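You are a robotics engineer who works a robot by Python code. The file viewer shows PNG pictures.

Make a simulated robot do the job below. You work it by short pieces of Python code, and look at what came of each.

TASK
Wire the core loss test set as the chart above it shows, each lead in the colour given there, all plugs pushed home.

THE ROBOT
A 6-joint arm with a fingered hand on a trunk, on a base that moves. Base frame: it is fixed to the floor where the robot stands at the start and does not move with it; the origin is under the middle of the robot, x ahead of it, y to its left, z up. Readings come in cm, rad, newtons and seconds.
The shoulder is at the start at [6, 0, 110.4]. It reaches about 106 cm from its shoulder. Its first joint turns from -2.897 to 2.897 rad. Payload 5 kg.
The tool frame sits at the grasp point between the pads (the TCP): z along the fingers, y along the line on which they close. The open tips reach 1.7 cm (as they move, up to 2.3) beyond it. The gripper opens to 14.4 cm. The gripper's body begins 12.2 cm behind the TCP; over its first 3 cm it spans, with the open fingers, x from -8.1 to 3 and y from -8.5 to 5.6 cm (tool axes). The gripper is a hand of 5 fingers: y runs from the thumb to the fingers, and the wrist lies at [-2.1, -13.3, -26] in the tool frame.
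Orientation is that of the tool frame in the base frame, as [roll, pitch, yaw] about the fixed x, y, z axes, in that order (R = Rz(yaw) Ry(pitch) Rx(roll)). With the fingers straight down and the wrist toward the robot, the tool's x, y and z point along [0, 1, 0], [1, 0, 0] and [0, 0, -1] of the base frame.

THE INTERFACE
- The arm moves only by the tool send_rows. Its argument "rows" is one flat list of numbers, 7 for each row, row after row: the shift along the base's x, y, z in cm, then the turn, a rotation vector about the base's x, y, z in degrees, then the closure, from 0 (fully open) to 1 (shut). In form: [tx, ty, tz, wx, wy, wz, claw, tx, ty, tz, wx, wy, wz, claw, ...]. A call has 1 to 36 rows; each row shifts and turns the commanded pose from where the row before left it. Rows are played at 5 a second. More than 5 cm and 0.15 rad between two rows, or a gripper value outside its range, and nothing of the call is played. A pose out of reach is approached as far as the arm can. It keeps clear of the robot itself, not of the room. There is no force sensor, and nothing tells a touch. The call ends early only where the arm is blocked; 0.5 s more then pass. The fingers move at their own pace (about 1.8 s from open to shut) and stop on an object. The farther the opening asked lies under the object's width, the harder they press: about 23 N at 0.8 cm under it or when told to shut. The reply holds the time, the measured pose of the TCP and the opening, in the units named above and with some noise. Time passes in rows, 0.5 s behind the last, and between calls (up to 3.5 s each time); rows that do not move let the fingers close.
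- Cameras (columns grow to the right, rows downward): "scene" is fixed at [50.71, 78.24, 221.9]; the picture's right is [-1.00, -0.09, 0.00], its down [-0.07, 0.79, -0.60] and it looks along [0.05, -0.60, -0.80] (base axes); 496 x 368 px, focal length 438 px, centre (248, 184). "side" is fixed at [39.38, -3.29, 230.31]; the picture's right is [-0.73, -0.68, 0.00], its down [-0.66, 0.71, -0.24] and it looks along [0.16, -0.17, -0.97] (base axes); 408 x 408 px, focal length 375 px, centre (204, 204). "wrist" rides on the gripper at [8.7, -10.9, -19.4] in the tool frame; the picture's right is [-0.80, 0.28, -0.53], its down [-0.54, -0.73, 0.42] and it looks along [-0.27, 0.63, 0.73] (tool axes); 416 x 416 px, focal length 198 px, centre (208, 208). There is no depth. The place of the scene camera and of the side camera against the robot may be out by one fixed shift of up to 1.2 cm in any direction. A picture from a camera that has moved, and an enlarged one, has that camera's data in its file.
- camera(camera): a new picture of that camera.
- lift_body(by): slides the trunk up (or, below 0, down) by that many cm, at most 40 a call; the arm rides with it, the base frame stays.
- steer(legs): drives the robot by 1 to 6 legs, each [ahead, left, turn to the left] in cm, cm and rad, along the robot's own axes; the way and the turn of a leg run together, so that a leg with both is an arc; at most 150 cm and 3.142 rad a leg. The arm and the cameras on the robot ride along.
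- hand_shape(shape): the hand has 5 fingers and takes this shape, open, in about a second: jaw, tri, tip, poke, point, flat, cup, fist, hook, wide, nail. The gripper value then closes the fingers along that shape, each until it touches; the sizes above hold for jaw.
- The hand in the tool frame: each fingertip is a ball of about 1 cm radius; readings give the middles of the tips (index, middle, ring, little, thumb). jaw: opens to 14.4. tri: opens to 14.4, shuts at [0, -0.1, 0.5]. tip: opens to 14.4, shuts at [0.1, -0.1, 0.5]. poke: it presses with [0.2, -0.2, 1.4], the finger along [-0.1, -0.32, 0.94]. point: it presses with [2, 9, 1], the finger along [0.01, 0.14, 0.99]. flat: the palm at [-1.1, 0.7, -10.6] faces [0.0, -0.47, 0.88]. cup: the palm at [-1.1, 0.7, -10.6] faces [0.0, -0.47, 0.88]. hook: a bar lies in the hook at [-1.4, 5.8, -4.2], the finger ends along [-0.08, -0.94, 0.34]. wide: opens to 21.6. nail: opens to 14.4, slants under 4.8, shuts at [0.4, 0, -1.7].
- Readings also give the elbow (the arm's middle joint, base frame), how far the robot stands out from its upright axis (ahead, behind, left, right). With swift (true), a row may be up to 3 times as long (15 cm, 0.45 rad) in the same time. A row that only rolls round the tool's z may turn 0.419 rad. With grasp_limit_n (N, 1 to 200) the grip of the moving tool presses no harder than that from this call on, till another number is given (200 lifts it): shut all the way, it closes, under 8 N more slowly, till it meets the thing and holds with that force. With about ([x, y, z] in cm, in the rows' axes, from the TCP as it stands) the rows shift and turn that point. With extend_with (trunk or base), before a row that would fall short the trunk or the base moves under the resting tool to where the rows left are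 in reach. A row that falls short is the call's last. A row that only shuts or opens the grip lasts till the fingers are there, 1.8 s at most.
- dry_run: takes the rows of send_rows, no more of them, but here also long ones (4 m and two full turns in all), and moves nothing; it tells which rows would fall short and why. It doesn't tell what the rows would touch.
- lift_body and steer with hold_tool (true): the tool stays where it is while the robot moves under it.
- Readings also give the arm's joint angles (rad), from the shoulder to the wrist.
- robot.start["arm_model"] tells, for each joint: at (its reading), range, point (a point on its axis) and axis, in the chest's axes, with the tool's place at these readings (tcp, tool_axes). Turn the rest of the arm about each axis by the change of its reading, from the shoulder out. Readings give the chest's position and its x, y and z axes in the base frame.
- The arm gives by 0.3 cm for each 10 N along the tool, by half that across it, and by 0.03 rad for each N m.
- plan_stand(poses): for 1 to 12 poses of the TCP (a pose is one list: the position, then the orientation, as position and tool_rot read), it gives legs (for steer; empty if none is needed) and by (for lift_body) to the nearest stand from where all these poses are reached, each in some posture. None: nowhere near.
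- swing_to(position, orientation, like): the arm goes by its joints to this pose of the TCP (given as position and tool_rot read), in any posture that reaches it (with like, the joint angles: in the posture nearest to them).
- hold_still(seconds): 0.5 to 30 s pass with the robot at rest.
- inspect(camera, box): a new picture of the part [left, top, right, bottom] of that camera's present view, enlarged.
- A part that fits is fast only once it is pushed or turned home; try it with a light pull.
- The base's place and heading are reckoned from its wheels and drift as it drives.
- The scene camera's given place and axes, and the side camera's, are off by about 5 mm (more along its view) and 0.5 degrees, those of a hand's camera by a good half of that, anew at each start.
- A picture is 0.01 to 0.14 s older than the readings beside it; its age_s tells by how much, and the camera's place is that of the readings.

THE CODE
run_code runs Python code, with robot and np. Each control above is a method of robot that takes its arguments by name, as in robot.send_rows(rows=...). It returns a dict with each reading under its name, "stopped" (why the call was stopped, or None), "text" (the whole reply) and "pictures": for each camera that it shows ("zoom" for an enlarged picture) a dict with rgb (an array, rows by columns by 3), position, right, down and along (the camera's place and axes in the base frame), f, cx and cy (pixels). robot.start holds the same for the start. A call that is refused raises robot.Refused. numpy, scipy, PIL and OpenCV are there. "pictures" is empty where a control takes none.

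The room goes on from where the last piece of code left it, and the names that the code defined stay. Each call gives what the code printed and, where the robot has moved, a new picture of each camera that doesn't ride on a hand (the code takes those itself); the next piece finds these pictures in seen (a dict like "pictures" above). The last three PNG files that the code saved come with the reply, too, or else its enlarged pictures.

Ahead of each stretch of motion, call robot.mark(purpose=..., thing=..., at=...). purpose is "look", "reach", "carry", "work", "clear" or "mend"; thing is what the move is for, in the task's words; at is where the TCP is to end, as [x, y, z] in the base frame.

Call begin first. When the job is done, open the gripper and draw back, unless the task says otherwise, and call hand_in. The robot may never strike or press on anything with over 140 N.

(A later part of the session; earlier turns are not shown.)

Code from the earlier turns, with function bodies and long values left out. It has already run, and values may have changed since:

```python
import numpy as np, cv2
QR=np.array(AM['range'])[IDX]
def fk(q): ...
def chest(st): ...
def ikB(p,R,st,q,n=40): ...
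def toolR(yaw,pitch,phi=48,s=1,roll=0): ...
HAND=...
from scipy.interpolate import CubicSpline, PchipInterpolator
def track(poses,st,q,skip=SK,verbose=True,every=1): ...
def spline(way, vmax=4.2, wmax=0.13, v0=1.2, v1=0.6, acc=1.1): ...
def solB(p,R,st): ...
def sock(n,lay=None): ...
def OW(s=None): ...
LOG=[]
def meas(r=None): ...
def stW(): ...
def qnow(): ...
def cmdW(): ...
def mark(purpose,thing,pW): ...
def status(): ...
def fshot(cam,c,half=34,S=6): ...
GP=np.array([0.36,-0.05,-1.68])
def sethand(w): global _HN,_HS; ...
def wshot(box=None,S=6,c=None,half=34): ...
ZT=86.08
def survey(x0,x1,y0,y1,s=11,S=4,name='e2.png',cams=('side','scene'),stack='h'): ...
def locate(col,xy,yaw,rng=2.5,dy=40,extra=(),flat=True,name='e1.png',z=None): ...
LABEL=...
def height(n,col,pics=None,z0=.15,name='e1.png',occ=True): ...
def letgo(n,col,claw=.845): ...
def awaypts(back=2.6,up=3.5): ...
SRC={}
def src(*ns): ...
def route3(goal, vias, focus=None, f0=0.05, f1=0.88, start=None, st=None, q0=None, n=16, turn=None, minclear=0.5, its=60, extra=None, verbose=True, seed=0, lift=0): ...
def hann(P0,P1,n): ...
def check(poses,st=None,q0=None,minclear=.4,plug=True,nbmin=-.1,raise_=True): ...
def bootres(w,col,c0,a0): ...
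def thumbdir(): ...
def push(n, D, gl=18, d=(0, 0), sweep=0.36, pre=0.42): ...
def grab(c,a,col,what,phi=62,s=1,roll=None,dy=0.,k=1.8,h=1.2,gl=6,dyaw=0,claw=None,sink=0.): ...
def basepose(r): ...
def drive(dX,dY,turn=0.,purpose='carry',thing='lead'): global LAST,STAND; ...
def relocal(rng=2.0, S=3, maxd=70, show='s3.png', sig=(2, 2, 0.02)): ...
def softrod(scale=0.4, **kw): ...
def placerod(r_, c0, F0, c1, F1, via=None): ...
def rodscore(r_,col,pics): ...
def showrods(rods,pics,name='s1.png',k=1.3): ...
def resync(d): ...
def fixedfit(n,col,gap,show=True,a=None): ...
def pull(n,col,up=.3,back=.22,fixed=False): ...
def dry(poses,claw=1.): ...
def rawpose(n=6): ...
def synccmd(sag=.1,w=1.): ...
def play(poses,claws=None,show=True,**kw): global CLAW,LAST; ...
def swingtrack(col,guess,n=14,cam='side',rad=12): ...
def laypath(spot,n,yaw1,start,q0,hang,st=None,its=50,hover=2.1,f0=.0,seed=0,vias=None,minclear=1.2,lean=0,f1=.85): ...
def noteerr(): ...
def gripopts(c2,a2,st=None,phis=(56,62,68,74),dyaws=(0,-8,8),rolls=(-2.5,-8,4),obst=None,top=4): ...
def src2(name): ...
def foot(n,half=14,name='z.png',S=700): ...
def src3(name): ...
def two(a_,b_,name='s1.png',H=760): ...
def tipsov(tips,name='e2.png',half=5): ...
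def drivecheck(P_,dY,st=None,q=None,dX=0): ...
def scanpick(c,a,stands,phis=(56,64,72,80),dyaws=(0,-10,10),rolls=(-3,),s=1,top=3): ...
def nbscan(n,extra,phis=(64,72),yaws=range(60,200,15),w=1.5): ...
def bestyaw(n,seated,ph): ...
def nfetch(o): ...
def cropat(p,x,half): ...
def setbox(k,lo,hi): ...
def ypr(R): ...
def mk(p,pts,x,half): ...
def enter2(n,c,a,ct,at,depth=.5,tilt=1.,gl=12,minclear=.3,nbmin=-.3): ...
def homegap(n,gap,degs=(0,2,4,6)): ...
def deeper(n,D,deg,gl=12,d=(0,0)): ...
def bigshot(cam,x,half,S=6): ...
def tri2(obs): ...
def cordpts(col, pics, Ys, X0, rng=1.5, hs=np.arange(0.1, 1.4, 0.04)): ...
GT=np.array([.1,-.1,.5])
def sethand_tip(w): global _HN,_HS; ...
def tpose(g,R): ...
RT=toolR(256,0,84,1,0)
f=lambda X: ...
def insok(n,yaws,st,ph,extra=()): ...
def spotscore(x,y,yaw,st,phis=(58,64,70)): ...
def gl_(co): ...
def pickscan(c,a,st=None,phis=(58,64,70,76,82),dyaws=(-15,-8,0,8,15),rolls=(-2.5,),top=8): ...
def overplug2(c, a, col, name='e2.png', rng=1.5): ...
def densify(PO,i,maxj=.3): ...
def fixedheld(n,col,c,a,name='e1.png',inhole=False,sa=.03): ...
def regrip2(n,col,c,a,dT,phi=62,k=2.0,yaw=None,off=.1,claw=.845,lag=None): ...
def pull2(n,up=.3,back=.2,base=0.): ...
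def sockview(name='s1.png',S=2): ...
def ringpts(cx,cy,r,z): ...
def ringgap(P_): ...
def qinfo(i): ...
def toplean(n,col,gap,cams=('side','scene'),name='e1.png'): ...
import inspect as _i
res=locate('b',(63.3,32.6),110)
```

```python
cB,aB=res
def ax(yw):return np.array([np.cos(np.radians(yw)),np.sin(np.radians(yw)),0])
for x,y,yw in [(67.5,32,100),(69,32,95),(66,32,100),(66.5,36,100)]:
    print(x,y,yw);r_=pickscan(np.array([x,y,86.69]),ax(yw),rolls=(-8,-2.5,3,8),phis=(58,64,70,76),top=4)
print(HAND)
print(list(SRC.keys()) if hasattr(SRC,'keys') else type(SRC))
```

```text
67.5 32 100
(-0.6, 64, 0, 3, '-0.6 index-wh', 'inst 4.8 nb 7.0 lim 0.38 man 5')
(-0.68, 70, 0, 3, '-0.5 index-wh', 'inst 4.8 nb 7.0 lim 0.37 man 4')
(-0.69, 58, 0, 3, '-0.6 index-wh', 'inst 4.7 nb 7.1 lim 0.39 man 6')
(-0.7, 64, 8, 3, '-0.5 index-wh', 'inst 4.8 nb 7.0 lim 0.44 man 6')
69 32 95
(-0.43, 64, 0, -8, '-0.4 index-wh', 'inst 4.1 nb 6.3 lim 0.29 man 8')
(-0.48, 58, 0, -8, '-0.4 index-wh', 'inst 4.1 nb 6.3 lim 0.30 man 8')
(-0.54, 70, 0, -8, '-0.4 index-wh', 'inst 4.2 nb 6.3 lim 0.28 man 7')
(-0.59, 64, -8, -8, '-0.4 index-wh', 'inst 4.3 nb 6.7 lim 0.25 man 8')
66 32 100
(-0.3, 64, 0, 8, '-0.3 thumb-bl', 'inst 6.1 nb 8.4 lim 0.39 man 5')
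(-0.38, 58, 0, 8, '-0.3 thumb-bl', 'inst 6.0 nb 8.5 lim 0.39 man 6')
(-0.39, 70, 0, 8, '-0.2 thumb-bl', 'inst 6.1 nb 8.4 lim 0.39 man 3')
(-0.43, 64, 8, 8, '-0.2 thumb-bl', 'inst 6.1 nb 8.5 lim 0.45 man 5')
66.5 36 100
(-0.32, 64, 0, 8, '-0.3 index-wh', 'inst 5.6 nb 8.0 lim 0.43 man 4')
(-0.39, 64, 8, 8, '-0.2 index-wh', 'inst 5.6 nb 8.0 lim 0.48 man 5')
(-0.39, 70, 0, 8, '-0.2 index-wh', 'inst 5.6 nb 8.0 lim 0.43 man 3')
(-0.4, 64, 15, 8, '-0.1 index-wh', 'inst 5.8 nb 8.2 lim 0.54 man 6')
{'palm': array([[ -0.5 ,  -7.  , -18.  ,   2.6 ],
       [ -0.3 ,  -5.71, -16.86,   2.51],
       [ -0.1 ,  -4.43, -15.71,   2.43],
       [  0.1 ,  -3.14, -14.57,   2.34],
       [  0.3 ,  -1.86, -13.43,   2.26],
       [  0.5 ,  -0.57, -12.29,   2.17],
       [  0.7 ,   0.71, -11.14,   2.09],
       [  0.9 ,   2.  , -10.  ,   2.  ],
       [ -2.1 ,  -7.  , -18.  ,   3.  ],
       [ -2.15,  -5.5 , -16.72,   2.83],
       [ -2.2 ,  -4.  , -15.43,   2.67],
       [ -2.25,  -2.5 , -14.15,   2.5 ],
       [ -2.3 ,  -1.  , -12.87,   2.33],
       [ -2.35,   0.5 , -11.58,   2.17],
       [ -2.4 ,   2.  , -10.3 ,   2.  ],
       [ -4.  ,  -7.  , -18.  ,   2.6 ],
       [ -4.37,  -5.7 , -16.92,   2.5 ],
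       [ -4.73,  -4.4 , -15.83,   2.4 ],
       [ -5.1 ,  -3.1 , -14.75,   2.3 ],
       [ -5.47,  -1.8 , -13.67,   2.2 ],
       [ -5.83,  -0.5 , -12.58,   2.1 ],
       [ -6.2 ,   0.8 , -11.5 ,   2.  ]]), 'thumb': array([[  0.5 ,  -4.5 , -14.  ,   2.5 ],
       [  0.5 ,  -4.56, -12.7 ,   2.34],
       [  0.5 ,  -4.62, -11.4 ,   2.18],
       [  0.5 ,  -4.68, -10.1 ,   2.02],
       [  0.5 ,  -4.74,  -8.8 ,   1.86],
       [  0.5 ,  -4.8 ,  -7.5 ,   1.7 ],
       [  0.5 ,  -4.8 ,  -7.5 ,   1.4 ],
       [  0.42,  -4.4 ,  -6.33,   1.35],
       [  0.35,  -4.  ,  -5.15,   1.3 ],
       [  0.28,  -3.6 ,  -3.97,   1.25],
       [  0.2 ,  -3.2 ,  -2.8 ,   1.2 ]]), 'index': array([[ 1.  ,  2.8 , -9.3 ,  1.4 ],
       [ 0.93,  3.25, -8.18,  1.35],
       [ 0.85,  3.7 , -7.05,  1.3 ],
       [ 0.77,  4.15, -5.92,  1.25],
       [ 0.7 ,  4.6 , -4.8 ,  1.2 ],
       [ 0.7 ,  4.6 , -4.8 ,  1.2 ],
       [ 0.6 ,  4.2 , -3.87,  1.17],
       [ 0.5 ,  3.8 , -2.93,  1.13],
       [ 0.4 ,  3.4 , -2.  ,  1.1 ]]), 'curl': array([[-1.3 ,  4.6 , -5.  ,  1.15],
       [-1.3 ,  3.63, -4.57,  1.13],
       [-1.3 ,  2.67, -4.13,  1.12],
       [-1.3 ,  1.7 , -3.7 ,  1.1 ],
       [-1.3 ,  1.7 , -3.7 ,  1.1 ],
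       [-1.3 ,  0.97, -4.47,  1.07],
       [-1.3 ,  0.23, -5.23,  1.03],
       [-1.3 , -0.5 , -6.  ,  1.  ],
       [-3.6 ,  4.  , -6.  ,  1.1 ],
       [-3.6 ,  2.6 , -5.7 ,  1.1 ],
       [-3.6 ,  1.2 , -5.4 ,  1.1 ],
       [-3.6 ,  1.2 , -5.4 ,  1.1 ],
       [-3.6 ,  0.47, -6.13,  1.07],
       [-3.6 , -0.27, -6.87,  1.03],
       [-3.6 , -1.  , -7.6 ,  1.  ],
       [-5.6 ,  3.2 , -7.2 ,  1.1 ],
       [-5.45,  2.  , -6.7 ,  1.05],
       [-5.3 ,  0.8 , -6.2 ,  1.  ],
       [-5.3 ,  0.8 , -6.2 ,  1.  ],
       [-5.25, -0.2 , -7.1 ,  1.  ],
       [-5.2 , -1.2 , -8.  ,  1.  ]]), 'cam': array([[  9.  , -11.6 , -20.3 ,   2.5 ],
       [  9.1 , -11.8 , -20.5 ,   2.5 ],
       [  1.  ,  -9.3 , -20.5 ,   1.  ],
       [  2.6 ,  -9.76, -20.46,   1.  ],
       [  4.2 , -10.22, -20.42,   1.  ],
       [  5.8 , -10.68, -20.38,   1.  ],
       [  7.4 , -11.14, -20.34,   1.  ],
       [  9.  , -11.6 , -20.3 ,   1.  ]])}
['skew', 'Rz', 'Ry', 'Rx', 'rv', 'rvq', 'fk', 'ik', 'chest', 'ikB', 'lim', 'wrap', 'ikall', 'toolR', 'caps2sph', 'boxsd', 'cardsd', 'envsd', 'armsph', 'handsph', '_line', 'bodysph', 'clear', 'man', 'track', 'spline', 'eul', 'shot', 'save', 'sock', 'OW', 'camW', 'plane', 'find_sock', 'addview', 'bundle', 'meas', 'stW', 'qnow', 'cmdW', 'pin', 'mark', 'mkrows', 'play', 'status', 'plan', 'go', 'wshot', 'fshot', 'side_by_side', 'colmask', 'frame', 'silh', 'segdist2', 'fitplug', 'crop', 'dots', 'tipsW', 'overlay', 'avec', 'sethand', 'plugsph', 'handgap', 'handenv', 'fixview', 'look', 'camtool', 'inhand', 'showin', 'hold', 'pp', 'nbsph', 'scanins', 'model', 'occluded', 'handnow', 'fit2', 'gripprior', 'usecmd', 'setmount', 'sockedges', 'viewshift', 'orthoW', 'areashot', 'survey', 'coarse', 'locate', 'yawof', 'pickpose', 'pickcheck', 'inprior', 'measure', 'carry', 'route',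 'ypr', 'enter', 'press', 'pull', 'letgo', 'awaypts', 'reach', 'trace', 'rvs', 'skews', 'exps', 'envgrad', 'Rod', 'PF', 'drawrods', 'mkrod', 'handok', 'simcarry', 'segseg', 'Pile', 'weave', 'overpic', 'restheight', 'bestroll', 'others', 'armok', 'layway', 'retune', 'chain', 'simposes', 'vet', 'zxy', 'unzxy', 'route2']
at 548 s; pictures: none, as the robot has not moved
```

```python
sethand(2.2)
for (x,y,yw) in [(50,11,150),(49,8,160),(51,22,136),(51,18,140),(50,15,145),(52,24,120),(51,26,125),(66,29,138),(67,29,138),(67,28,130),(67,27,145),(68,22,120),(67,22,130),(66,20,140)]:
    try: print((x,y,yw),round(spotscore(x,y,yw,stW()),2))
    except Exception as e: print(e)
import dis
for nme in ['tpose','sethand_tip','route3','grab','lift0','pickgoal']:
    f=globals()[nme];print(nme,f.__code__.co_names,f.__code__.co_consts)
```

```text
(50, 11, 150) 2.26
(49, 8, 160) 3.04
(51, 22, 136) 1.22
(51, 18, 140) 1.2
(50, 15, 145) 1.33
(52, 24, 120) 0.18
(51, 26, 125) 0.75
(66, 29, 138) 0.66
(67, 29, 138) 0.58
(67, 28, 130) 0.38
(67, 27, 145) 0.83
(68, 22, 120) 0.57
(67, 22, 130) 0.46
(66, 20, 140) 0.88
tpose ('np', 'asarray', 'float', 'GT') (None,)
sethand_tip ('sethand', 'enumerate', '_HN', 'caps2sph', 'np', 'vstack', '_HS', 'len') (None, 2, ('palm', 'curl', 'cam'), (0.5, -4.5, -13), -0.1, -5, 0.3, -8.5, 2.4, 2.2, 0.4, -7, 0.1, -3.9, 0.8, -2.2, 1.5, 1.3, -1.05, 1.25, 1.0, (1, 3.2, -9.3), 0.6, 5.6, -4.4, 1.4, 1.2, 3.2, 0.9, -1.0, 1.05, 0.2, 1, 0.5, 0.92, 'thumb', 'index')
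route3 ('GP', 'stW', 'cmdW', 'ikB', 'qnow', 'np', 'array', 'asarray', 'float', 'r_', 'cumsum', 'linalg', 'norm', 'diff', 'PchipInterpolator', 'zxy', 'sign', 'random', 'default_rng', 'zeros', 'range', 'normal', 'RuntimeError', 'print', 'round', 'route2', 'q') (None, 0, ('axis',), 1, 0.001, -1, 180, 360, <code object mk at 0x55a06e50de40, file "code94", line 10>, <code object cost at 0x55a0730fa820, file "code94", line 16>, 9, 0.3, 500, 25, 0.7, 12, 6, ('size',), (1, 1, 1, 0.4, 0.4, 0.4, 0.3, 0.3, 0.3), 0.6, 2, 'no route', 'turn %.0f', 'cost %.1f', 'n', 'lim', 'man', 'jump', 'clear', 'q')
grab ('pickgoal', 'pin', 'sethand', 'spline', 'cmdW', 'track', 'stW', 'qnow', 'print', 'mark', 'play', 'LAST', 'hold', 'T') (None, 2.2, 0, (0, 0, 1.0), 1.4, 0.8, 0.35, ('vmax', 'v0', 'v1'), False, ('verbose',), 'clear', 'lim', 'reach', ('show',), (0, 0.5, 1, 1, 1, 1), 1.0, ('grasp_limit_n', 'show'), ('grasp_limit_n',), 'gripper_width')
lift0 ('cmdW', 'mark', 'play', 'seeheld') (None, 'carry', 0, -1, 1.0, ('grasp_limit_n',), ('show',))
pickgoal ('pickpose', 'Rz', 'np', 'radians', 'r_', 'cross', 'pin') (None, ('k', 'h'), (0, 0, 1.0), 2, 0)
at 548 s; pictures: none, as the robot has not moved
```

```python
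survey(58,74,14,36,s=32,S=6)
print(GT,RT if np.size(RT)<10 else '', GP)
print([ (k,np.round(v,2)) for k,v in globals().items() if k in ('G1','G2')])
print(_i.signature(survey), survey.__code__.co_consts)
print(src('route2') if 'route2' in SRC else '')
```

```text
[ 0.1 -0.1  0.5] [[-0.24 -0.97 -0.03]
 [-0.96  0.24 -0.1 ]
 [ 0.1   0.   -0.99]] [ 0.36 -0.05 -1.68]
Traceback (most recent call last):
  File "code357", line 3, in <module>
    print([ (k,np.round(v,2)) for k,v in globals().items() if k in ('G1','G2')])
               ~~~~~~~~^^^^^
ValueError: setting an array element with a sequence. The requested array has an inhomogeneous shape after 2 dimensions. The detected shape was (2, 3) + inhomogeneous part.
at 548 s; pictures: e2.png
```

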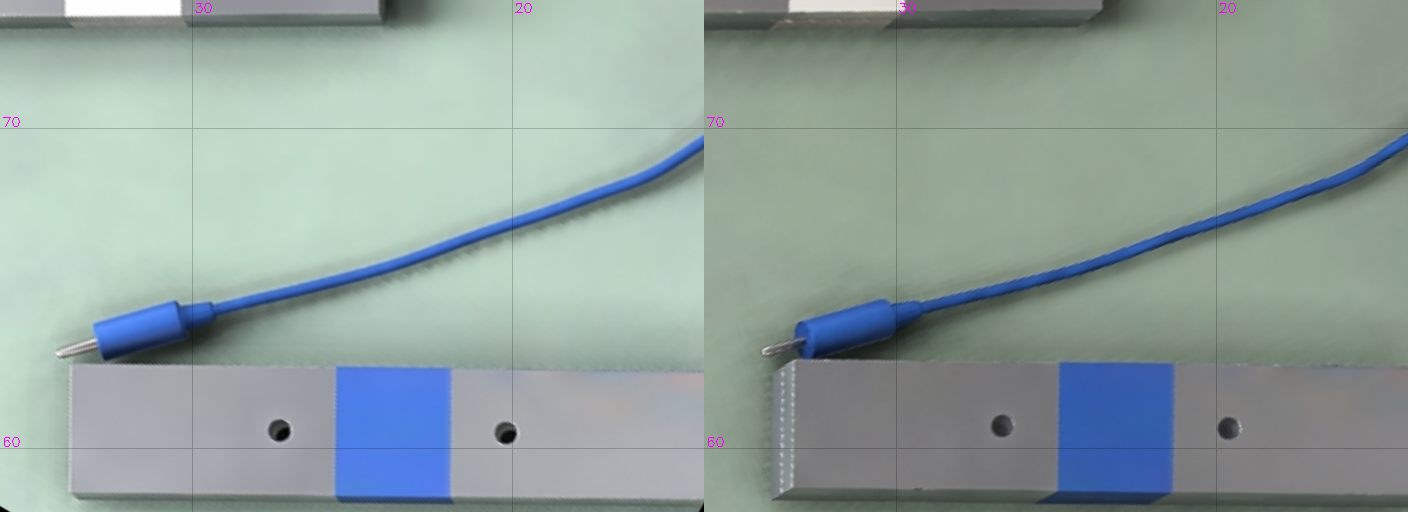

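```python
st=stW();q0=qnow()
sethand_tip(1.6)
out=[]
for (gx,gy) in [(65.8,23.5),(66.3,22)]:
  for phi in (62,70,78):
    for roll in (-6,0,6,12):
        for yw in (108,118):
            R_g=toolR(yw,0,phi,1,roll);P_g=tpose([gx,gy,ZT+1.1],R_g)
            path=hann(cmdW(),P_g,12)
            q=q0
            for p_,r_ in path:
                q=ikB(p_,r_,st,q)
                q=q[0] if isinstance(q,tuple) else q
            t_=track([P_g],st,q,verbose=False)
            out.append((gx,gy,phi,roll,yw,t_['clear'],round(t_['lim'],2),np.round(q,2)))
for o in out:print(o)
```

```text
(65.8, 23.5, 62, -6, 108, (np.float64(-0.3), 'thumb', 'bl', 0), np.float64(0.3), array([ 0.38,  0.53,  2.27, -1.02, -0.83,  1.3 ]))
(65.8, 23.5, 62, -6, 118, (np.float64(-0.1), 'thumb', 'bl', 0), np.float64(0.41), array([ 0.4 ,  0.58,  2.16, -1.27, -0.9 ,  1.42]))
(65.8, 23.5, 62, 0, 108, (np.float64(0.1), 'thumb', 'bl', 0), np.float64(0.35), array([ 0.36,  0.52,  2.21, -1.23, -0.73,  1.5 ]))
(65.8, 23.5, 62, 0, 118, (np.float64(0.3), 'thumb', 'bl', 0), np.float64(0.46), array([ 0.37,  0.57,  2.11, -1.45, -0.82,  1.62]))
(65.8, 23.5, 62, 6, 108, (np.float64(0.3), 'thumb', 'bl', 0), np.float64(0.42), array([ 0.33,  0.52,  2.15, -1.47, -0.67,  1.76]))
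(65.8, 23.5, 62, 6, 118, (np.float64(0.5), 'thumb', 'bl', 0), np.float64(0.52), array([ 0.34,  0.57,  2.05, -1.65, -0.78,  1.85]))
(65.8, 23.5, 62, 12, 108, (np.float64(0.6), 'thumb', 'bl', 0), np.float64(0.49), array([ 0.31,  0.53,  2.08,  1.08,  0.65, -1.42]))
(65.8, 23.5, 62, 12, 118, (np.float64(0.8), 'thumb', 'bl', 0), np.float64(0.58), array([ 0.32,  0.58,  1.98,  0.89,  0.78, -1.45]))
(65.8, 23.5, 70, -6, 108, (np.float64(-0.3), 'thumb', 'bl', 0), np.float64(0.25), array([ 0.3 ,  0.46,  2.32, -0.9 , -0.68,  1.1 ]))
(65.8, 23.5, 70, -6, 118, (np.float64(-0.1), 'thumb', 'bl', 0), np.float64(0.34), array([ 0.34,  0.5 ,  2.23, -1.18, -0.75,  1.24]))
(65.8, 23.5, 70, 0, 108, (np.float64(0.1), 'thumb', 'bl', 0), np.float64(0.31), array([ 0.28,  0.45,  2.26, -1.16, -0.56,  1.35]))
(65.8, 23.5, 70, 0, 118, (np.float64(0.3), 'thumb', 'bl', 0), np.float64(0.39), array([ 0.31,  0.5 ,  2.17, -1.41, -0.66,  1.48]))
(65.8, 23.5, 70, 6, 108, (np.float64(0.3), 'thumb', 'bl', 0), np.float64(0.38), array([ 0.26,  0.46,  2.19, -1.5 , -0.5 ,  1.69]))
(65.8, 23.5, 70, 6, 118, (np.float64(0.5), 'thumb', 'bl', 0), np.float64(0.46), array([ 0.28,  0.5 ,  2.11, -1.68, -0.62,  1.76]))
(65.8, 23.5, 70, 12, 108, (np.float64(0.6), 'thumb', 'bl', 0), np.float64(0.46), array([ 0.24,  0.48,  2.11,  1.03,  0.5 , -1.32]))
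(65.8, 23.5, 70, 12, 118, (np.float64(0.8), 'thumb', 'bl', 0), np.float64(0.54), array([ 0.25,  0.52,  2.03,  0.87,  0.62, -1.38]))
(65.8, 23.5, 78, -6, 108, (np.float64(-0.2), 'thumb', 'bl', 0), np.float64(0.2), array([ 0.21,  0.4 ,  2.36, -0.69, -0.55,  0.84]))
(65.8, 23.5, 78, -6, 118, (np.float64(-0.1), 'thumb', 'bl', 0), np.float64(0.27), array([ 0.27,  0.44,  2.29, -1.02, -0.61,  1.01]))
(65.8, 23.5, 78, 0, 108, (np.float64(0.1), 'thumb', 'bl', 0), np.float64(0.27), array([ 0.19,  0.4 ,  2.29, -1.02, -0.4 ,  1.12]))
(65.8, 23.5, 78, 0, 118, (np.float64(0.2), 'thumb', 'bl', 0), np.float64(0.34), array([ 0.24,  0.43,  2.23, -1.32, -0.5 ,  1.29]))
(65.8, 23.5, 78, 6, 108, (np.float64(0.3), 'thumb', 'bl', 0), np.float64(0.35), array([ 0.18,  0.41,  2.21, -1.52, -0.33,  1.61]))
(65.8, 23.5, 78, 6, 118, (np.float64(0.5), 'thumb', 'bl', 0), np.float64(0.41), array([ 0.21,  0.45,  2.15, -1.7 , -0.45,  1.68]))
(65.8, 23.5, 78, 12, 108, (np.float64(0.6), 'thumb', 'bl', 0), np.float64(0.44), array([ 0.16,  0.44,  2.13,  0.91,  0.35, -1.13]))
(65.8, 23.5, 78, 12, 118, (np.float64(0.8), 'thumb', 'bl', 0), np.float64(0.49), array([ 0.18,  0.47,  2.07,  0.83,  0.47, -1.28]))
(66.3, 22, 62, -6, 108, (np.float64(0.0), 'thumb', 'bl', 0), np.float64(0.32), array([ 0.41,  0.54,  2.25, -1.07, -0.84,  1.32]))
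(66.3, 22, 62, -6, 118, (np.float64(0.2), 'thumb', 'bl', 0), np.float64(0.43), array([ 0.44,  0.59,  2.14, -1.3 , -0.92,  1.44]))
(66.3, 22, 62, 0, 108, (np.float64(0.4), 'thumb', 'bl', 0), np.float64(0.37), array([ 0.39,  0.53,  2.19, -1.27, -0.74,  1.53]))
(66.3, 22, 62, 0, 118, (np.float64(0.6), 'thumb', 'bl', 0), np.float64(0.48), array([ 0.41,  0.58,  2.09, -1.48, -0.84,  1.64]))
(66.3, 22, 62, 6, 108, (np.float64(0.7), 'thumb', 'bl', 0), np.float64(0.44), array([ 0.37,  0.53,  2.13, -1.51, -0.69,  1.78]))
(66.3, 22, 62, 6, 118, (np.float64(1.0), 'thumb', 'bl', 0), np.float64(0.54), array([ 0.38,  0.58,  2.03, -1.68, -0.8 ,  1.86]))
(66.3, 22, 62, 12, 108, (np.float64(1.0), 'thumb', 'bl', 0), np.float64(0.51), array([ 0.34,  0.54,  2.06,  1.04,  0.67, -1.42]))
(66.3, 22, 62, 12, 118, (np.float64(1.0), 'index', 'wh', 0), np.float64(0.6), array([ 0.35,  0.6 ,  1.96,  0.86,  0.8 , -1.45]))
(66.3, 22, 70, -6, 108, (np.float64(0.0), 'thumb', 'bl', 0), np.float64(0.26), array([ 0.34,  0.47,  2.3 , -0.95, -0.69,  1.13]))
(66.3, 22, 70, -6, 118, (np.float64(0.3), 'thumb', 'bl', 0), np.float64(0.36), array([ 0.38,  0.51,  2.21, -1.22, -0.77,  1.27]))
(66.3, 22, 70, 0, 108, (np.float64(0.4), 'thumb', 'bl', 0), np.float64(0.33), array([ 0.32,  0.46,  2.24, -1.21, -0.58,  1.38]))
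(66.3, 22, 70, 0, 118, (np.float64(0.6), 'thumb', 'bl', 0), np.float64(0.41), array([ 0.35,  0.51,  2.15, -1.45, -0.68,  1.5 ]))
(66.3, 22, 70, 6, 108, (np.float64(0.7), 'thumb', 'bl', 0), np.float64(0.4), array([ 0.29,  0.47,  2.17, -1.54, -0.52,  1.71]))
(66.3, 22, 70, 6, 118, (np.float64(1.0), 'thumb', 'bl', 0), np.float64(0.48), array([ 0.31,  0.51,  2.09, -1.71, -0.64,  1.78]))
(66.3, 22, 70, 12, 108, (np.float64(1.0), 'thumb', 'bl', 0), np.float64(0.48), array([ 0.27,  0.49,  2.09,  1.  ,  0.52, -1.33]))
(66.3, 22, 70, 12, 118, (np.float64(1.2), 'thumb', 'bl', 0), np.float64(0.55), array([ 0.28,  0.53,  2.01,  0.85,  0.65, -1.4 ]))
(66.3, 22, 78, -6, 108, (np.float64(0.0), 'thumb', 'bl', 0), np.float64(0.22), array([ 0.25,  0.41,  2.35, -0.76, -0.56,  0.87]))
(66.3, 22, 78, -6, 118, (np.float64(0.2), 'thumb', 'bl', 0), np.float64(0.29), array([ 0.31,  0.45,  2.28, -1.07, -0.63,  1.04]))
(66.3, 22, 78, 0, 108, (np.float64(0.4), 'thumb', 'bl', 0), np.float64(0.29), array([ 0.23,  0.41,  2.28, -1.08, -0.42,  1.16]))
(66.3, 22, 78, 0, 118, (np.float64(0.6), 'thumb', 'bl', 0), np.float64(0.35), array([ 0.27,  0.44,  2.21, -1.36, -0.52,  1.31]))
(66.3, 22, 78, 6, 108, (np.float64(0.7), 'thumb', 'bl', 0), np.float64(0.36), array([ 0.22,  0.42,  2.2 , -1.56, -0.35,  1.63]))
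(66.3, 22, 78, 6, 118, (np.float64(0.9), 'thumb', 'bl', 0), np.float64(0.42), array([ 0.24,  0.45,  2.14, -1.73, -0.47,  1.69]))
(66.3, 22, 78, 12, 108, (np.float64(1.0), 'thumb', 'bl', 0), np.float64(0.45), array([ 0.2 ,  0.45,  2.12,  0.89,  0.37, -1.16]))
(66.3, 22, 78, 12, 118, (np.float64(1.2), 'thumb', 'bl', 0), np.float64(0.51), array([ 0.22,  0.48,  2.06,  0.81,  0.49, -1.31]))
at 548 s; pictures: none, as the robot has not moved
```

```python
for k in ('G1','G2'):
    v=globals()[k];print(k,v[0]+v[1]@GT,v[1][:,2],v[1][:,1])
print(LOG[-1].keys())
print(LOG[-1]['text'][:900])
for i,r in enumerate(LOG):
    tx=r['text']
    if 'tip,' in tx or "shape: tip" in tx or r.get('hand_shape',r.get('shape'))=='tip':
        print(i,r.get('time'),np.round(r['position'],2),r['gripper_width'])
```

```text
G1 [ 64.72  41.5  141.99] [ 0.25 -0.83 -0.5 ] [0.96 0.27 0.05]
G2 [ 54.44 -64.15 156.61] [ 0.57 -0.04 -0.82] [0.1  1.   0.01]
dict_keys(['stopped', 'text', 't', 'position', 'tool_rot', 'gripper_width', 'shape', 'fingertips', 'joint angles', 'elbow', "joints allow a turn about the tool's z of", 'trunk travel left (down, up)', 'robot x, y, heading', 'stands out', 'chest position', 'chest axes', 'pictures'])
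t: 547.9
position: [78.57, -30.8, 93.72]
tool_rot: [3.063, 1.215, 1.742]
gripper_width: 2.23
shape: nail
fingertips: [[0.31, 2.22, -1.54], [-1.19, -0.67, -6.68], [-3.49, -0.97, -7.92], [-5.27, -1.15, -8.83], [0.29, -2.39, -1.72]]
joint angles: [0.314, 0.681, 0.0, 2.128, 0.634, -1.161, -1.117]
elbow: [43.36, -5.15, 142.03]
joints allow a turn about the tool's z of: [5.061, -0.698]
trunk travel left (down, up): [-57.7, 1.3]
robot x, y, heading: [14.24, 4.34, -0.061]
stands out: [72.9, 31.9, 31.9, 33.0]
chest position: [14.06, 4.47, 116.8]
chest axes: [[0.9984, -0.0557, -0.0012], [0.0557, 0.9984, 0.0002], [0.0012, -0.0002, 1.0]]
0 None [ 71.7  -10.18  90.95] 3.33
1 None [ 71.38 -10.54  87.7 ] 1.95
2 None [ 71.42 -10.44  87.62] 1.95
3 None [ 71.37 -10.19  87.69] 0.57
4 None [ 71.28 -10.22  90.45] 0.0
139 None [ 35.6  -85.74  96.17] 13.25
140 None [ 31.78 -86.9   90.15] 2.39
141 None [ 31.82 -86.87  87.72] 1.64
142 None [ 31.74 -86.81  87.7 ] 0.17
143 None [ 31.83 -86.92  87.64] 0.02
144 None [ 32.24 -85.33  87.82] 0.02
145 None [ 35.14 -78.19  87.74] 0.02
146 None [ 37.3  -77.25  87.76] 0.02
147 None [ 35.9  -81.29  92.05] 1.72
at 548 s; pictures: none, as the robot has not moved
```

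```python
from scipy.spatial.transform import Rotation as _Rot
for i in range(137,150):
    r=LOG[i];Rm=_Rot.from_euler('xyz',r['tool_rot']).as_matrix();ft=np.array(r['fingertips'])
    print(i,r['t'],r['shape'],r['gripper_width'],'z axis',np.round(Rm[:,2],2),'y',np.round(Rm[:,1],2),'tipz',np.round((np.array(r['position'])+ft[[0,4]]@Rm.T)[:,2]-ZT,2),ft[[0,4]].tolist())
print(OW())
```

```text
137 414.5 nail 2.22 z axis [ 0.63  0.63 -0.46] y [-0.72  0.7  -0.02] tipz [14.44 14.81] [[0.39, 2.16, -1.42], [0.29, -2.13, -1.84]]
138 417.1 nail 2.22 z axis [-0.06 -0.09 -0.99] y [-0.85  0.53  0.  ] tipz [11.56 11.97] [[0.39, 2.16, -1.42], [0.29, -2.13, -1.84]]
139 418.0 tip 13.25 z axis [-0.06 -0.09 -0.99] y [-0.85  0.53  0.  ] tipz [9.69 9.72] [[0.09, 7.88, 0.43], [0.07, -7.97, 0.36]]
140 420.6 tip 2.39 z axis [-0.06 -0.09 -0.99] y [-0.85  0.53  0.  ] tipz [3.7  3.82] [[0.11, 1.37, 0.39], [0.01, -2.43, 0.25]]
141 421.9 tip 1.64 z axis [-0.06 -0.09 -0.99] y [-0.85  0.53  0.  ] tipz [1.16 1.23] [[0.13, 1.7, 0.5], [0.05, -1.87, 0.41]]
142 422.6 tip 0.17 z axis [-0.06 -0.09 -0.99] y [-0.85  0.53  0.01] tipz [0.91 1.2 ] [[0.02, 1.36, 0.73], [0.03, -1.25, 0.42]]
143 423.9 tip 0.02 z axis [-0.05 -0.09 -0.99] y [-0.85  0.53 -0.  ] tipz [0.97 1.14] [[0.57, 0.38, 0.65], [0.15, -0.74, 0.44]]
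144 425.4 tip 0.02 z axis [-0.06 -0.09 -0.99] y [-0.85  0.53 -0.  ] tipz [1.21 1.23] [[0.34, 0.37, 0.57], [-0.03, -0.84, 0.51]]
145 427.5 tip 0.02 z axis [-0.09 -0.06 -0.99] y [-0.61  0.79  0.01] tipz [1.07 1.21] [[0.14, 0.56, 0.61], [-0.11, -0.77, 0.44]]
146 429.2 tip 0.02 z axis [-0.09 -0.06 -0.99] y [-0.62  0.79  0.01] tipz [1.19 1.11] [[0.31, 0.27, 0.53], [-0.05, -0.9, 0.56]]
147 431.6 tip 1.72 z axis [-0.23 -0.3  -0.93] y [-0.87  0.5   0.05] tipz [5.53 5.55] [[-0.01, 1.84, 0.57], [0.04, -2.04, 0.36]]
148 432.5 nail 14.05 z axis [-0.23 -0.31 -0.92] y [-0.86  0.5   0.04] tipz [5.91 5.39] [[0.01, 8.13, 0.47], [0.04, -8.18, 0.26]]
149 434.5 nail 2.99 z axis [-0.2  -0.29 -0.94] y [-0.89  0.46  0.05] tipz [4.26 4.04] [[0.36, 2.36, -1.6], [0.14, -2.43, -1.68]]
(array([[ 0.95, -0.31,  0.  ],
       [ 0.31,  0.95,  0.  ],
       [ 0.  ,  0.  ,  1.  ]]), array([-0.83, -0.7 ,  0.  ]))
at 548 s; pictures: none, as the robot has not moved
```

```python
for nme in ['route2','spline','track','weave','reach']:
    src(nme)
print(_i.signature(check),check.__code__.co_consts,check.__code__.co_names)
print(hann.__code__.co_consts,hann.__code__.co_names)
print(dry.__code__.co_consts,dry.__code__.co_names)
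```

```text
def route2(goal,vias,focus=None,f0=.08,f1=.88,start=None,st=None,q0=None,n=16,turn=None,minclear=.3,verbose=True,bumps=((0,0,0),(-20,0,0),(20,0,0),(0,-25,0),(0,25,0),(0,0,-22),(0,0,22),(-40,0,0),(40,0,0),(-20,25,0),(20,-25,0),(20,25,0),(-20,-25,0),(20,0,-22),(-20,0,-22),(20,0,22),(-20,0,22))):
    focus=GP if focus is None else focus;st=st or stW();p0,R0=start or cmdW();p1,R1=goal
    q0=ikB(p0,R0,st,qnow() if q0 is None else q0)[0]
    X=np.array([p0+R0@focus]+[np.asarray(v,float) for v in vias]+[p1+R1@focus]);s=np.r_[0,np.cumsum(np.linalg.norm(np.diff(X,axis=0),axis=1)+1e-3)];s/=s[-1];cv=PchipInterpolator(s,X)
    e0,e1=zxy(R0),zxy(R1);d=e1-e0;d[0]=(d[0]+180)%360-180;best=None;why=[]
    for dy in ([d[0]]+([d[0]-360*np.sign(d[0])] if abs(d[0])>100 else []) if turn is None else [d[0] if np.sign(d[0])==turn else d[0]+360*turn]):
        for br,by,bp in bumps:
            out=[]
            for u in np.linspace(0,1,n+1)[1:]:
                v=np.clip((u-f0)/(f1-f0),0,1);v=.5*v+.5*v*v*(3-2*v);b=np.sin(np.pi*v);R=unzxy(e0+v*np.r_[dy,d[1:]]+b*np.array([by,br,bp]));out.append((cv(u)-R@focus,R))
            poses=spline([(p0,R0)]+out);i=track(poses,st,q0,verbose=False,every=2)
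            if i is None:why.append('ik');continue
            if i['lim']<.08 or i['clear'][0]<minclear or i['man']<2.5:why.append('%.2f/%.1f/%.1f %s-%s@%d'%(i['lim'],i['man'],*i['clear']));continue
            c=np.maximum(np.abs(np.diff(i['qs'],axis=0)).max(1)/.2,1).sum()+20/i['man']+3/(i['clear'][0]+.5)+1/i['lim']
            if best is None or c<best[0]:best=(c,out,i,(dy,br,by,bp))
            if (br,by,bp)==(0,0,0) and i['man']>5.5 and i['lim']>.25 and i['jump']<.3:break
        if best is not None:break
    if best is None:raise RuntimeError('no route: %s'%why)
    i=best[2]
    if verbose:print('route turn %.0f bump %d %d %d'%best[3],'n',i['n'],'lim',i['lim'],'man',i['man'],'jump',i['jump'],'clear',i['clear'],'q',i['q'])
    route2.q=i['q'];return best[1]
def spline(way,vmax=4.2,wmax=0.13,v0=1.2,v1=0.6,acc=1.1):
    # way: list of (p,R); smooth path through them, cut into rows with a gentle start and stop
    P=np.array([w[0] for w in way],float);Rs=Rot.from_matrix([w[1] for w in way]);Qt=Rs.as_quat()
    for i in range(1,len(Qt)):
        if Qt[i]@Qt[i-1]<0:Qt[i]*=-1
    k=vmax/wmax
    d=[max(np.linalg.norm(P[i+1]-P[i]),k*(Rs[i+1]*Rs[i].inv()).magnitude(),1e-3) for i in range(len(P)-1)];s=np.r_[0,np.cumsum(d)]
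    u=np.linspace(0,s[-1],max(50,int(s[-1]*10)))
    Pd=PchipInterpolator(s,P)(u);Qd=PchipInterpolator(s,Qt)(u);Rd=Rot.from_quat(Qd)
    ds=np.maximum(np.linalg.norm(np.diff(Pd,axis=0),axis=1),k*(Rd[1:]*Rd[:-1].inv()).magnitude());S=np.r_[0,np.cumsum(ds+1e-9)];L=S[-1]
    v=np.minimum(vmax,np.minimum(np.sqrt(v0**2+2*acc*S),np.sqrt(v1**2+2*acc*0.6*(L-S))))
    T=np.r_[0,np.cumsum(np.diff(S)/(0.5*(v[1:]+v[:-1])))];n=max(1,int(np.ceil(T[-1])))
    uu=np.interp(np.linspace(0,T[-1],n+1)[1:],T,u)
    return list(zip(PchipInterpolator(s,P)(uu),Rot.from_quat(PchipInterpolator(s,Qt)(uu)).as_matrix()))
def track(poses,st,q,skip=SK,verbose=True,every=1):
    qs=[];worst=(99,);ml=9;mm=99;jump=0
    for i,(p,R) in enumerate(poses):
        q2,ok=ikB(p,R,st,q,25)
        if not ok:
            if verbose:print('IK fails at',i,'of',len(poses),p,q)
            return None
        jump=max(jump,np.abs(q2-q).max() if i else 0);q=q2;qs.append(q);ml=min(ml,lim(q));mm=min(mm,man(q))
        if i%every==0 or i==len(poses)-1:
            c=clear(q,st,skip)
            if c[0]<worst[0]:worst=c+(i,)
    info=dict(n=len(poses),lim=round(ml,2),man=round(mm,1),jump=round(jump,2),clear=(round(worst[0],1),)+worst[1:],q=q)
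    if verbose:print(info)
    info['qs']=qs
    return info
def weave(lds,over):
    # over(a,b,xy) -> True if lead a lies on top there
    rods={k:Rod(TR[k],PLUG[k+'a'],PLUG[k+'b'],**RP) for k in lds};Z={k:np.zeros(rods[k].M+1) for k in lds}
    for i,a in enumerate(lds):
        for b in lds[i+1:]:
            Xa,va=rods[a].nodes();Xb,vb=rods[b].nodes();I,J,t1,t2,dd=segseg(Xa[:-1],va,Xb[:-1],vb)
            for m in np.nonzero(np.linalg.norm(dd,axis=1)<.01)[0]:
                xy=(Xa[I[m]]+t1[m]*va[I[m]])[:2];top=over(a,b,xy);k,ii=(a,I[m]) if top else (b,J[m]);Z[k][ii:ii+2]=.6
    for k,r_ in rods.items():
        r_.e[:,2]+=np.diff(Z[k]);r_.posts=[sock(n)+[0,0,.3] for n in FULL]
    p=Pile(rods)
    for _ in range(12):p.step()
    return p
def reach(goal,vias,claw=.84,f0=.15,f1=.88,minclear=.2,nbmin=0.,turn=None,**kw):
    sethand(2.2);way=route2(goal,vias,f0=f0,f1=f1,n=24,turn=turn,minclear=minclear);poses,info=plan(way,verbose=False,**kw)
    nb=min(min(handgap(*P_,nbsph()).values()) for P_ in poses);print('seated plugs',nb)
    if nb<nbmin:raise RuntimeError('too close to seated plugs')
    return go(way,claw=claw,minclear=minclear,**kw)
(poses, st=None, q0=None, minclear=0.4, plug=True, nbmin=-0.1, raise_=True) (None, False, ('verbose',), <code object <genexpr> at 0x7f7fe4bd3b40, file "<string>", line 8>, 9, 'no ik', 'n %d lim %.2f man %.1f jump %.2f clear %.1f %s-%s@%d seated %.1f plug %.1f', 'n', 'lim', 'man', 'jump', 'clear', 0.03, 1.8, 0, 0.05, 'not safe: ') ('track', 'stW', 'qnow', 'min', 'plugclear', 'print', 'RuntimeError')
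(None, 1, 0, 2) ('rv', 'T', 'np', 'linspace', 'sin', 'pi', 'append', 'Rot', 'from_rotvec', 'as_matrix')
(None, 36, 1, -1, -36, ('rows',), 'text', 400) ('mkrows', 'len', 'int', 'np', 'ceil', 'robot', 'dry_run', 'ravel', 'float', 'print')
at 548 s; pictures: none, as the robot has not moved
```

```python
s_=bigshot('side',sock('RS2')+[-2,0,2],9) if False else None
pA=fshot('side',sock('RS2')+[-2,0,2],half=26);pB=wshot(c=sock('RS2')+[-2,-2,2],half=90,S=3)
two(pA['rgb'],pB['rgb']) if isinstance(pA,dict) else None
sethand(2.2)
aw=awaypts(1.2,5);print(aw)
R_g=toolR(110,0,76,1,1);gT=np.array([66.05,22.7,ZT+1.1]);P_g=tpose(gT,R_g)
P_up=(P_g[0]+[0,0,8.5],P_g[1])
way=route3(P_up,aw+[aw[1]+[-3,5,3]],f0=.22,f1=.95,minclear=.3)
PO=spline([cmdW()]+way);i=check(PO,plug=False,raise_=False)
print([np.round(pp_[0]+pp_[1]@GP,1) for pp_ in PO])
```

```text
[array([82.85, -4.06, 94.75]), array([82.55, -3.61, 98.75])]
turn -13 [-25.  16.   2. -10. -13.  -0.   7.   6.   8.] cost 439.5 n 22 lim -1.68 man 4.8 jump 0.27 clear (np.float64(2.0), 'index', 'ring', 0) q [ 0.24  0.21  2.25  4.55 -0.46 -4.42]
n 22 lim -1.68 man 4.8 jump 0.27 clear 2.0 index-ring@0 seated 0.8 plug 9.0
[array([82.8, -4. , 95.3]), array([82.6, -3.7, 98.1]), array([ 81.4,  -1.6, 100.8]), array([ 80.2,   0.4, 101.6]), array([ 79.4,   1.6, 101.8]), array([ 78.7,   2.8, 101.8]), array([ 78. ,   4. , 101.7]), array([ 77.2,   5.3, 101.7]), array([ 76.4,   6.5, 101.7]), array([ 75.7,   7.7, 101.6]), array([ 75. ,   8.8, 101.6]), array([ 74.3,   9.9, 101.5]), array([ 73.5,  11.1, 101.3]), array([ 72.6,  12.6, 101.1]), array([ 71.5,  14.4, 100.8]), array([ 70.5,  15.9, 100.4]), array([ 69.6,  17.3, 100. ]), array([68.8, 18.5, 99.6]), array([68.2, 19.4, 99.3]), array([67.5, 20.6, 98.8]), array([66.7, 21.8, 98.2]), array([66.2, 22.5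, 97.9])]
at 548 s; pictures: s1.png
```

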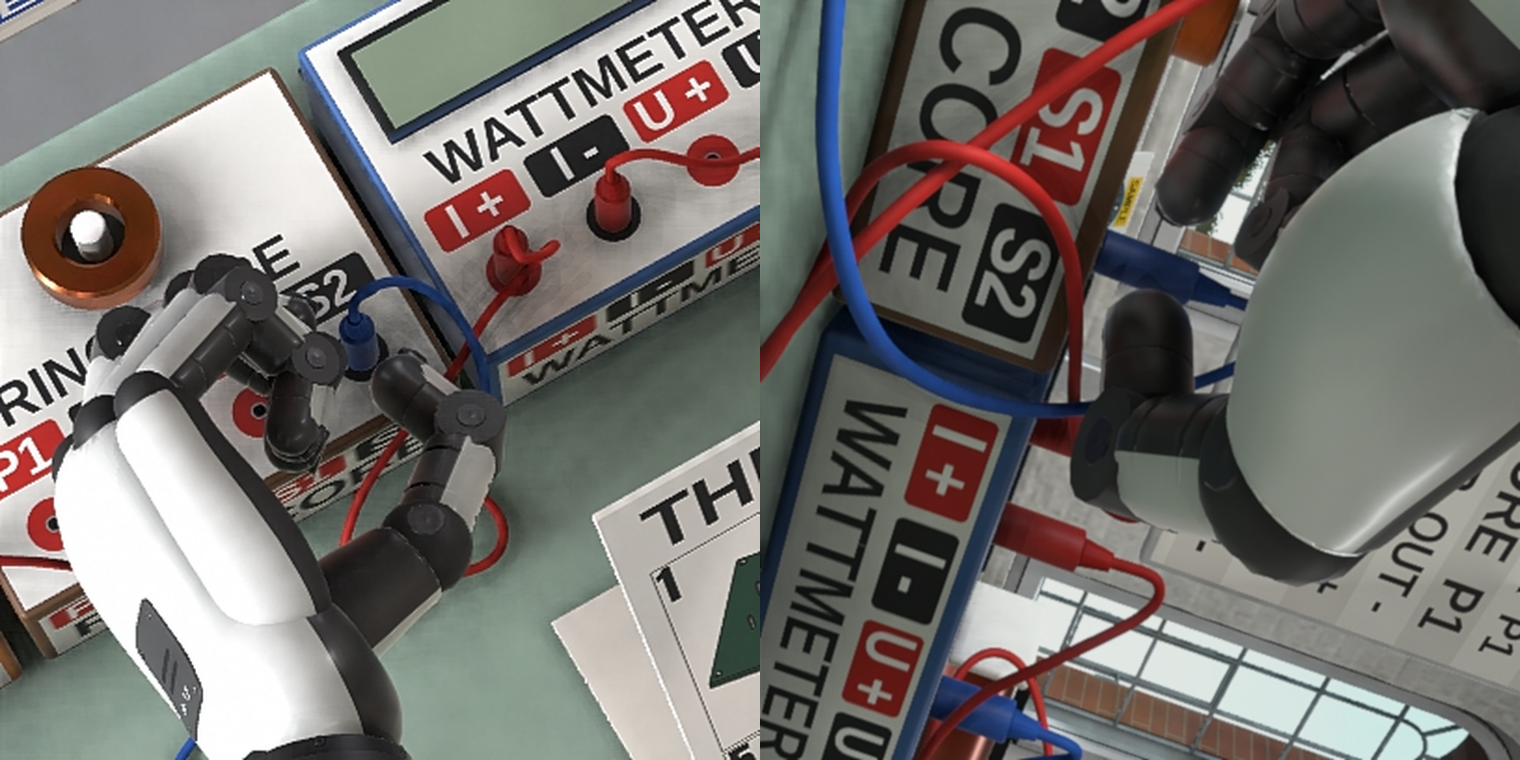

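```python
for nme in ['fk','ikB','chest','lim','man','clear','mkrows']:src(nme)
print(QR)
print(solB(*P_up,stW()))
```

```text
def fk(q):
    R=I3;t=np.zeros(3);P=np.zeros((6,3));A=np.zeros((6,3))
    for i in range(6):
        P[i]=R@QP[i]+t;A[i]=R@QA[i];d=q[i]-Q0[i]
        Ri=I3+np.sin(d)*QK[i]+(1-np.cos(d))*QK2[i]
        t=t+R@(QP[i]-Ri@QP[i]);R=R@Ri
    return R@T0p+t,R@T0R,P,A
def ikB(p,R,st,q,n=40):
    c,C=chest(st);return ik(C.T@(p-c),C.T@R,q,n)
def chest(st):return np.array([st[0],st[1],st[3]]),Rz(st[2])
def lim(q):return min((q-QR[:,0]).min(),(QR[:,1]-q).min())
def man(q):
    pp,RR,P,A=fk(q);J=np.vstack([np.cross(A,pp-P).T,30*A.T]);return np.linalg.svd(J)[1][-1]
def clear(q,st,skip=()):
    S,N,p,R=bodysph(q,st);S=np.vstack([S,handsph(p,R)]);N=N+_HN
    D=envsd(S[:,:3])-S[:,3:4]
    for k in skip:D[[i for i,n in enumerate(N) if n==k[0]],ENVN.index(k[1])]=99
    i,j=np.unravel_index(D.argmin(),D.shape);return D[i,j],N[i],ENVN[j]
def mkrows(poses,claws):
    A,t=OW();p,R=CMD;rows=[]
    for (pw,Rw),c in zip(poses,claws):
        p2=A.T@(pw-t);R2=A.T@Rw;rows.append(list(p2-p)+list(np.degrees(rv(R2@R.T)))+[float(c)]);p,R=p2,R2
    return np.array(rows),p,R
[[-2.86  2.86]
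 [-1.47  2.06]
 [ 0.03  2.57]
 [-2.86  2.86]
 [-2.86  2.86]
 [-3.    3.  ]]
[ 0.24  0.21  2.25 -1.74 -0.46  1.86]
at 548 s; pictures: none, as the robot has not moved
```

```python
def jroute(goal,vias,q1=None,focus=None,f0=.15,f1=.95,start=None,st=None,q0=None,n=20,bump=None):
    focus=GP if focus is None else focus;st=st or stW();p0,R0_=start or cmdW();p1,R1_=goal
    q0=ikB(p0,R0_,st,qnow() if q0 is None else q0)[0]
    q1=solB(p1,R1_,st) if q1 is None else ikB(p1,R1_,st,np.array(q1,float))[0]
    Xs=np.array([p0+R0_@focus]+[np.asarray(v,float) for v in vias]+[p1+R1_@focus]);s=np.r_[0,np.cumsum(np.linalg.norm(np.diff(Xs,axis=0),axis=1)+1e-3)];s/=s[-1];cv=PchipInterpolator(s,Xs)
    cc,Cc=chest(st);out=[]
    for u in np.linspace(0,1,n+1)[1:]:
        v=np.clip((u-f0)/(f1-f0),0,1);v=.5*v+.5*v*v*(3-2*v)
        q=q0+v*(q1-q0)+(0 if bump is None else np.sin(np.pi*v)*np.asarray(bump));Rm=Cc@fk(q)[1]
        if u==1:Rm=R1_
        out.append((cv(u)-Rm@focus,Rm))
    return out
for phi in (76,70):
    R_g=toolR(110,0,phi,1,1);P_g=tpose(gT,R_g);P_up=(P_g[0]+[0,0,8.5],P_g[1])
    way=jroute(P_up,aw+[aw[1]+[-3,5,3]],f0=.2)
    PO=spline([cmdW()]+way);i=check(PO,plug=False,raise_=False);print(i['q'] if i else None)
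    print(np.round(np.array(i['qs'])[::2],2))
```

```text
n 21 lim 0.22 man 4.8 jump 0.23 clear 2.0 index-ring@0 seated 0.8 plug 9.0
[ 0.24  0.21  2.25 -1.74 -0.46  1.86]
[[ 0.32  0.65  2.13  0.61 -1.14 -1.13]
 [ 0.28  0.48  2.22  0.63 -1.04 -1.18]
 [ 0.34  0.38  2.32  0.31 -0.99 -0.83]
 [ 0.44  0.33  2.35 -0.05 -0.96 -0.44]
 [ 0.52  0.3   2.33 -0.43 -0.93 -0.02]
 [ 0.57  0.3   2.27 -0.8  -0.91  0.42]
 [ 0.57  0.3   2.19 -1.13 -0.88  0.87]
 [ 0.52  0.3   2.14 -1.44 -0.81  1.32]
 [ 0.41  0.26  2.15 -1.69 -0.67  1.71]
 [ 0.29  0.22  2.21 -1.81 -0.51  1.92]
 [ 0.24  0.21  2.25 -1.74 -0.46  1.86]]
n 22 lim 0.21 man 6.2 jump 0.21 clear 2.0 index-ring@0 seated 0.8 plug 9.0
[ 0.3   0.25  2.23 -1.66 -0.59  1.87]
[[ 0.32  0.65  2.13  0.61 -1.14 -1.12]
 [ 0.28  0.49  2.21  0.63 -1.04 -1.18]
 [ 0.34  0.38  2.31  0.34 -1.01 -0.84]
 [ 0.42  0.34  2.35  0.01 -1.   -0.46]
 [ 0.51  0.32  2.35 -0.34 -0.98 -0.07]
 [ 0.57  0.31  2.3  -0.68 -0.97  0.33]
 [ 0.59  0.32  2.23 -0.98 -0.95  0.75]
 [ 0.56  0.32  2.16 -1.26 -0.91  1.16]
 [ 0.49  0.31  2.13 -1.52 -0.82  1.56]
 [ 0.39  0.28  2.16 -1.68 -0.69  1.85]
 [ 0.32  0.26  2.21 -1.69 -0.61  1.89]]
at 548 s; pictures: none, as the robot has not moved
```

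```python
R_g=toolR(110,0,74,1,1);P_g=tpose(gT,R_g);P_up=(P_g[0]+[0,0,8.5],P_g[1])
way=jroute(P_up,aw+[aw[1]+[-3,5,3]],f0=.2)
PO=spline([cmdW()]+way);i=check(PO,plug=False);dry(PO,.845)
mark('clear','plug in '+LABEL['RS2'],PO[2][0]);play(PO[:3],.845,show=False) if False else None
mark('reach','blue lead, cord near the free plug',P_up[0])
play(PO,.845)
LAST=robot.hand_shape(shape='tip');LOG.append(LAST);CLAW=0.;status()
survey(58,84,-14,36,s=14)
```

```text
n 21 lim 0.21 man 5.3 jump 0.22 clear 2.0 index-ring@0 seated 0.8 plug 9.0
every row is in reach
fingertips at the last pose, as now bent (base frame): [[72.9, 1.8, 97.8], [70.3, -1.2, 102.4], [70.0, -3.7, 103.0], [69.8, -5.6, 103.3], [68.4, 1.6, 98.1]]
t 552.5 pinch [65.54 23.16 98.03] err [-0.73  0.76  0.19] [-0.13  0.5   0.34] w 2.21 tips [0.48, 2.2, -1.6] [0.29, -2.39, -1.72] q [ 0.25  0.21  2.25 -1.74 -0.5   1.9 ] z 116.8
t 553.4 pinch [65.54 23.15 98.06] err [-0.72  0.75  0.22] [-0.13  0.5   0.34] w 13.99 tips [-0.05, 7.93, 0.45] [-0.03, -8.21, 0.34] q [ 0.25  0.21  2.25 -1.74 -0.5   1.9 ] z 116.8
at 553 s; pictures: scene, side, e2.png
```

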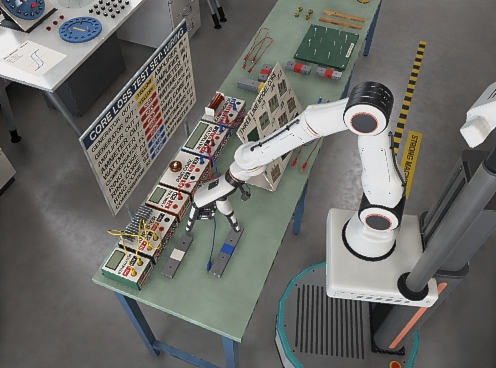

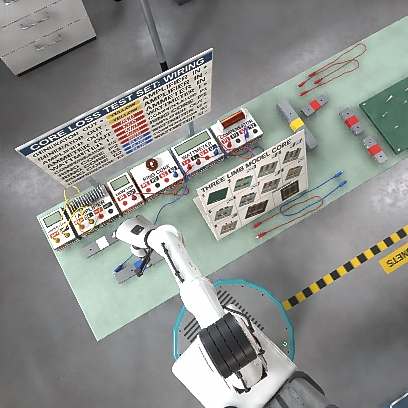

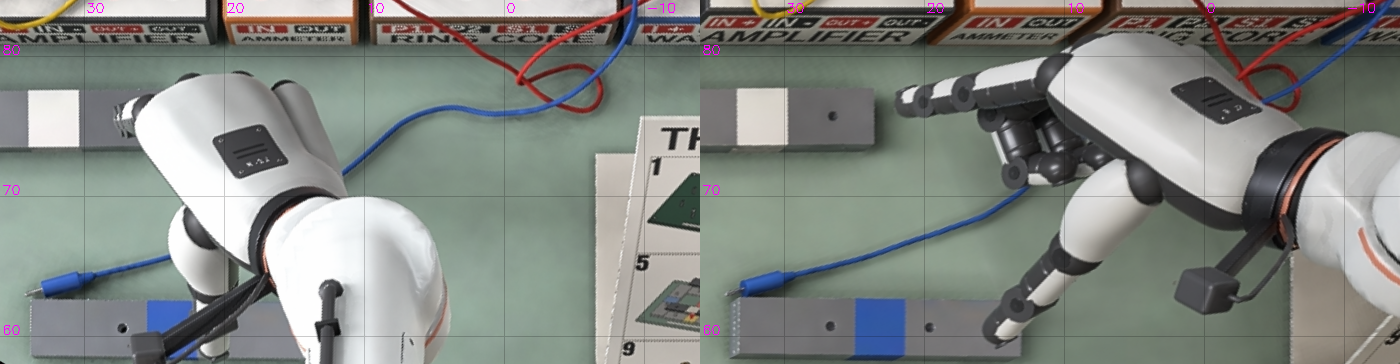

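```python
_=height('RS2','b',name='e3.png')
EO=meas()[0]-cmdW()[0];print(EO)
sethand_tip(1.6)
P_h=(P_g[0]-EO*[1,1,0]+[0,0,2.0],P_g[1])
PO=hann(cmdW(),P_h,8)
mark('reach','blue lead, cord near the free plug',P_h[0])
play(PO,[.3,.55,.75,.885,.885,.885,.885,.885],grasp_limit_n=14)
r=LAST;pm,Rm=meas();ft=np.array(r['fingertips']);print((pm+ft[[0,4]]@Rm.T))
pB=wshot(c=gT-[0,0,.9],half=45,S=4);pA=fshot('scene',gT,half=18)
two(pA['rgb'],pB['rgb'])
```

```text
RS2 gap 0.04 sd 0.03 lean [ 0.32 -1.25] n [51, 47]
[-0.72  0.75  0.22]
t 556.3 pinch [66.38 22.47 91.47] err [-0.61  0.81  0.13] [-0.03  0.54  0.34] w 1.94 tips [0.1, 1.43, 0.44] [-0.05, -1.92, 0.34] q [ 0.27  0.38  2.24 -1.41 -0.49  1.52] z 116.8
[[67.6  23.28 89.33]
 [64.52 21.95 89.47]]
at 556 s; pictures: scene, side, e3.png, s1.png
```

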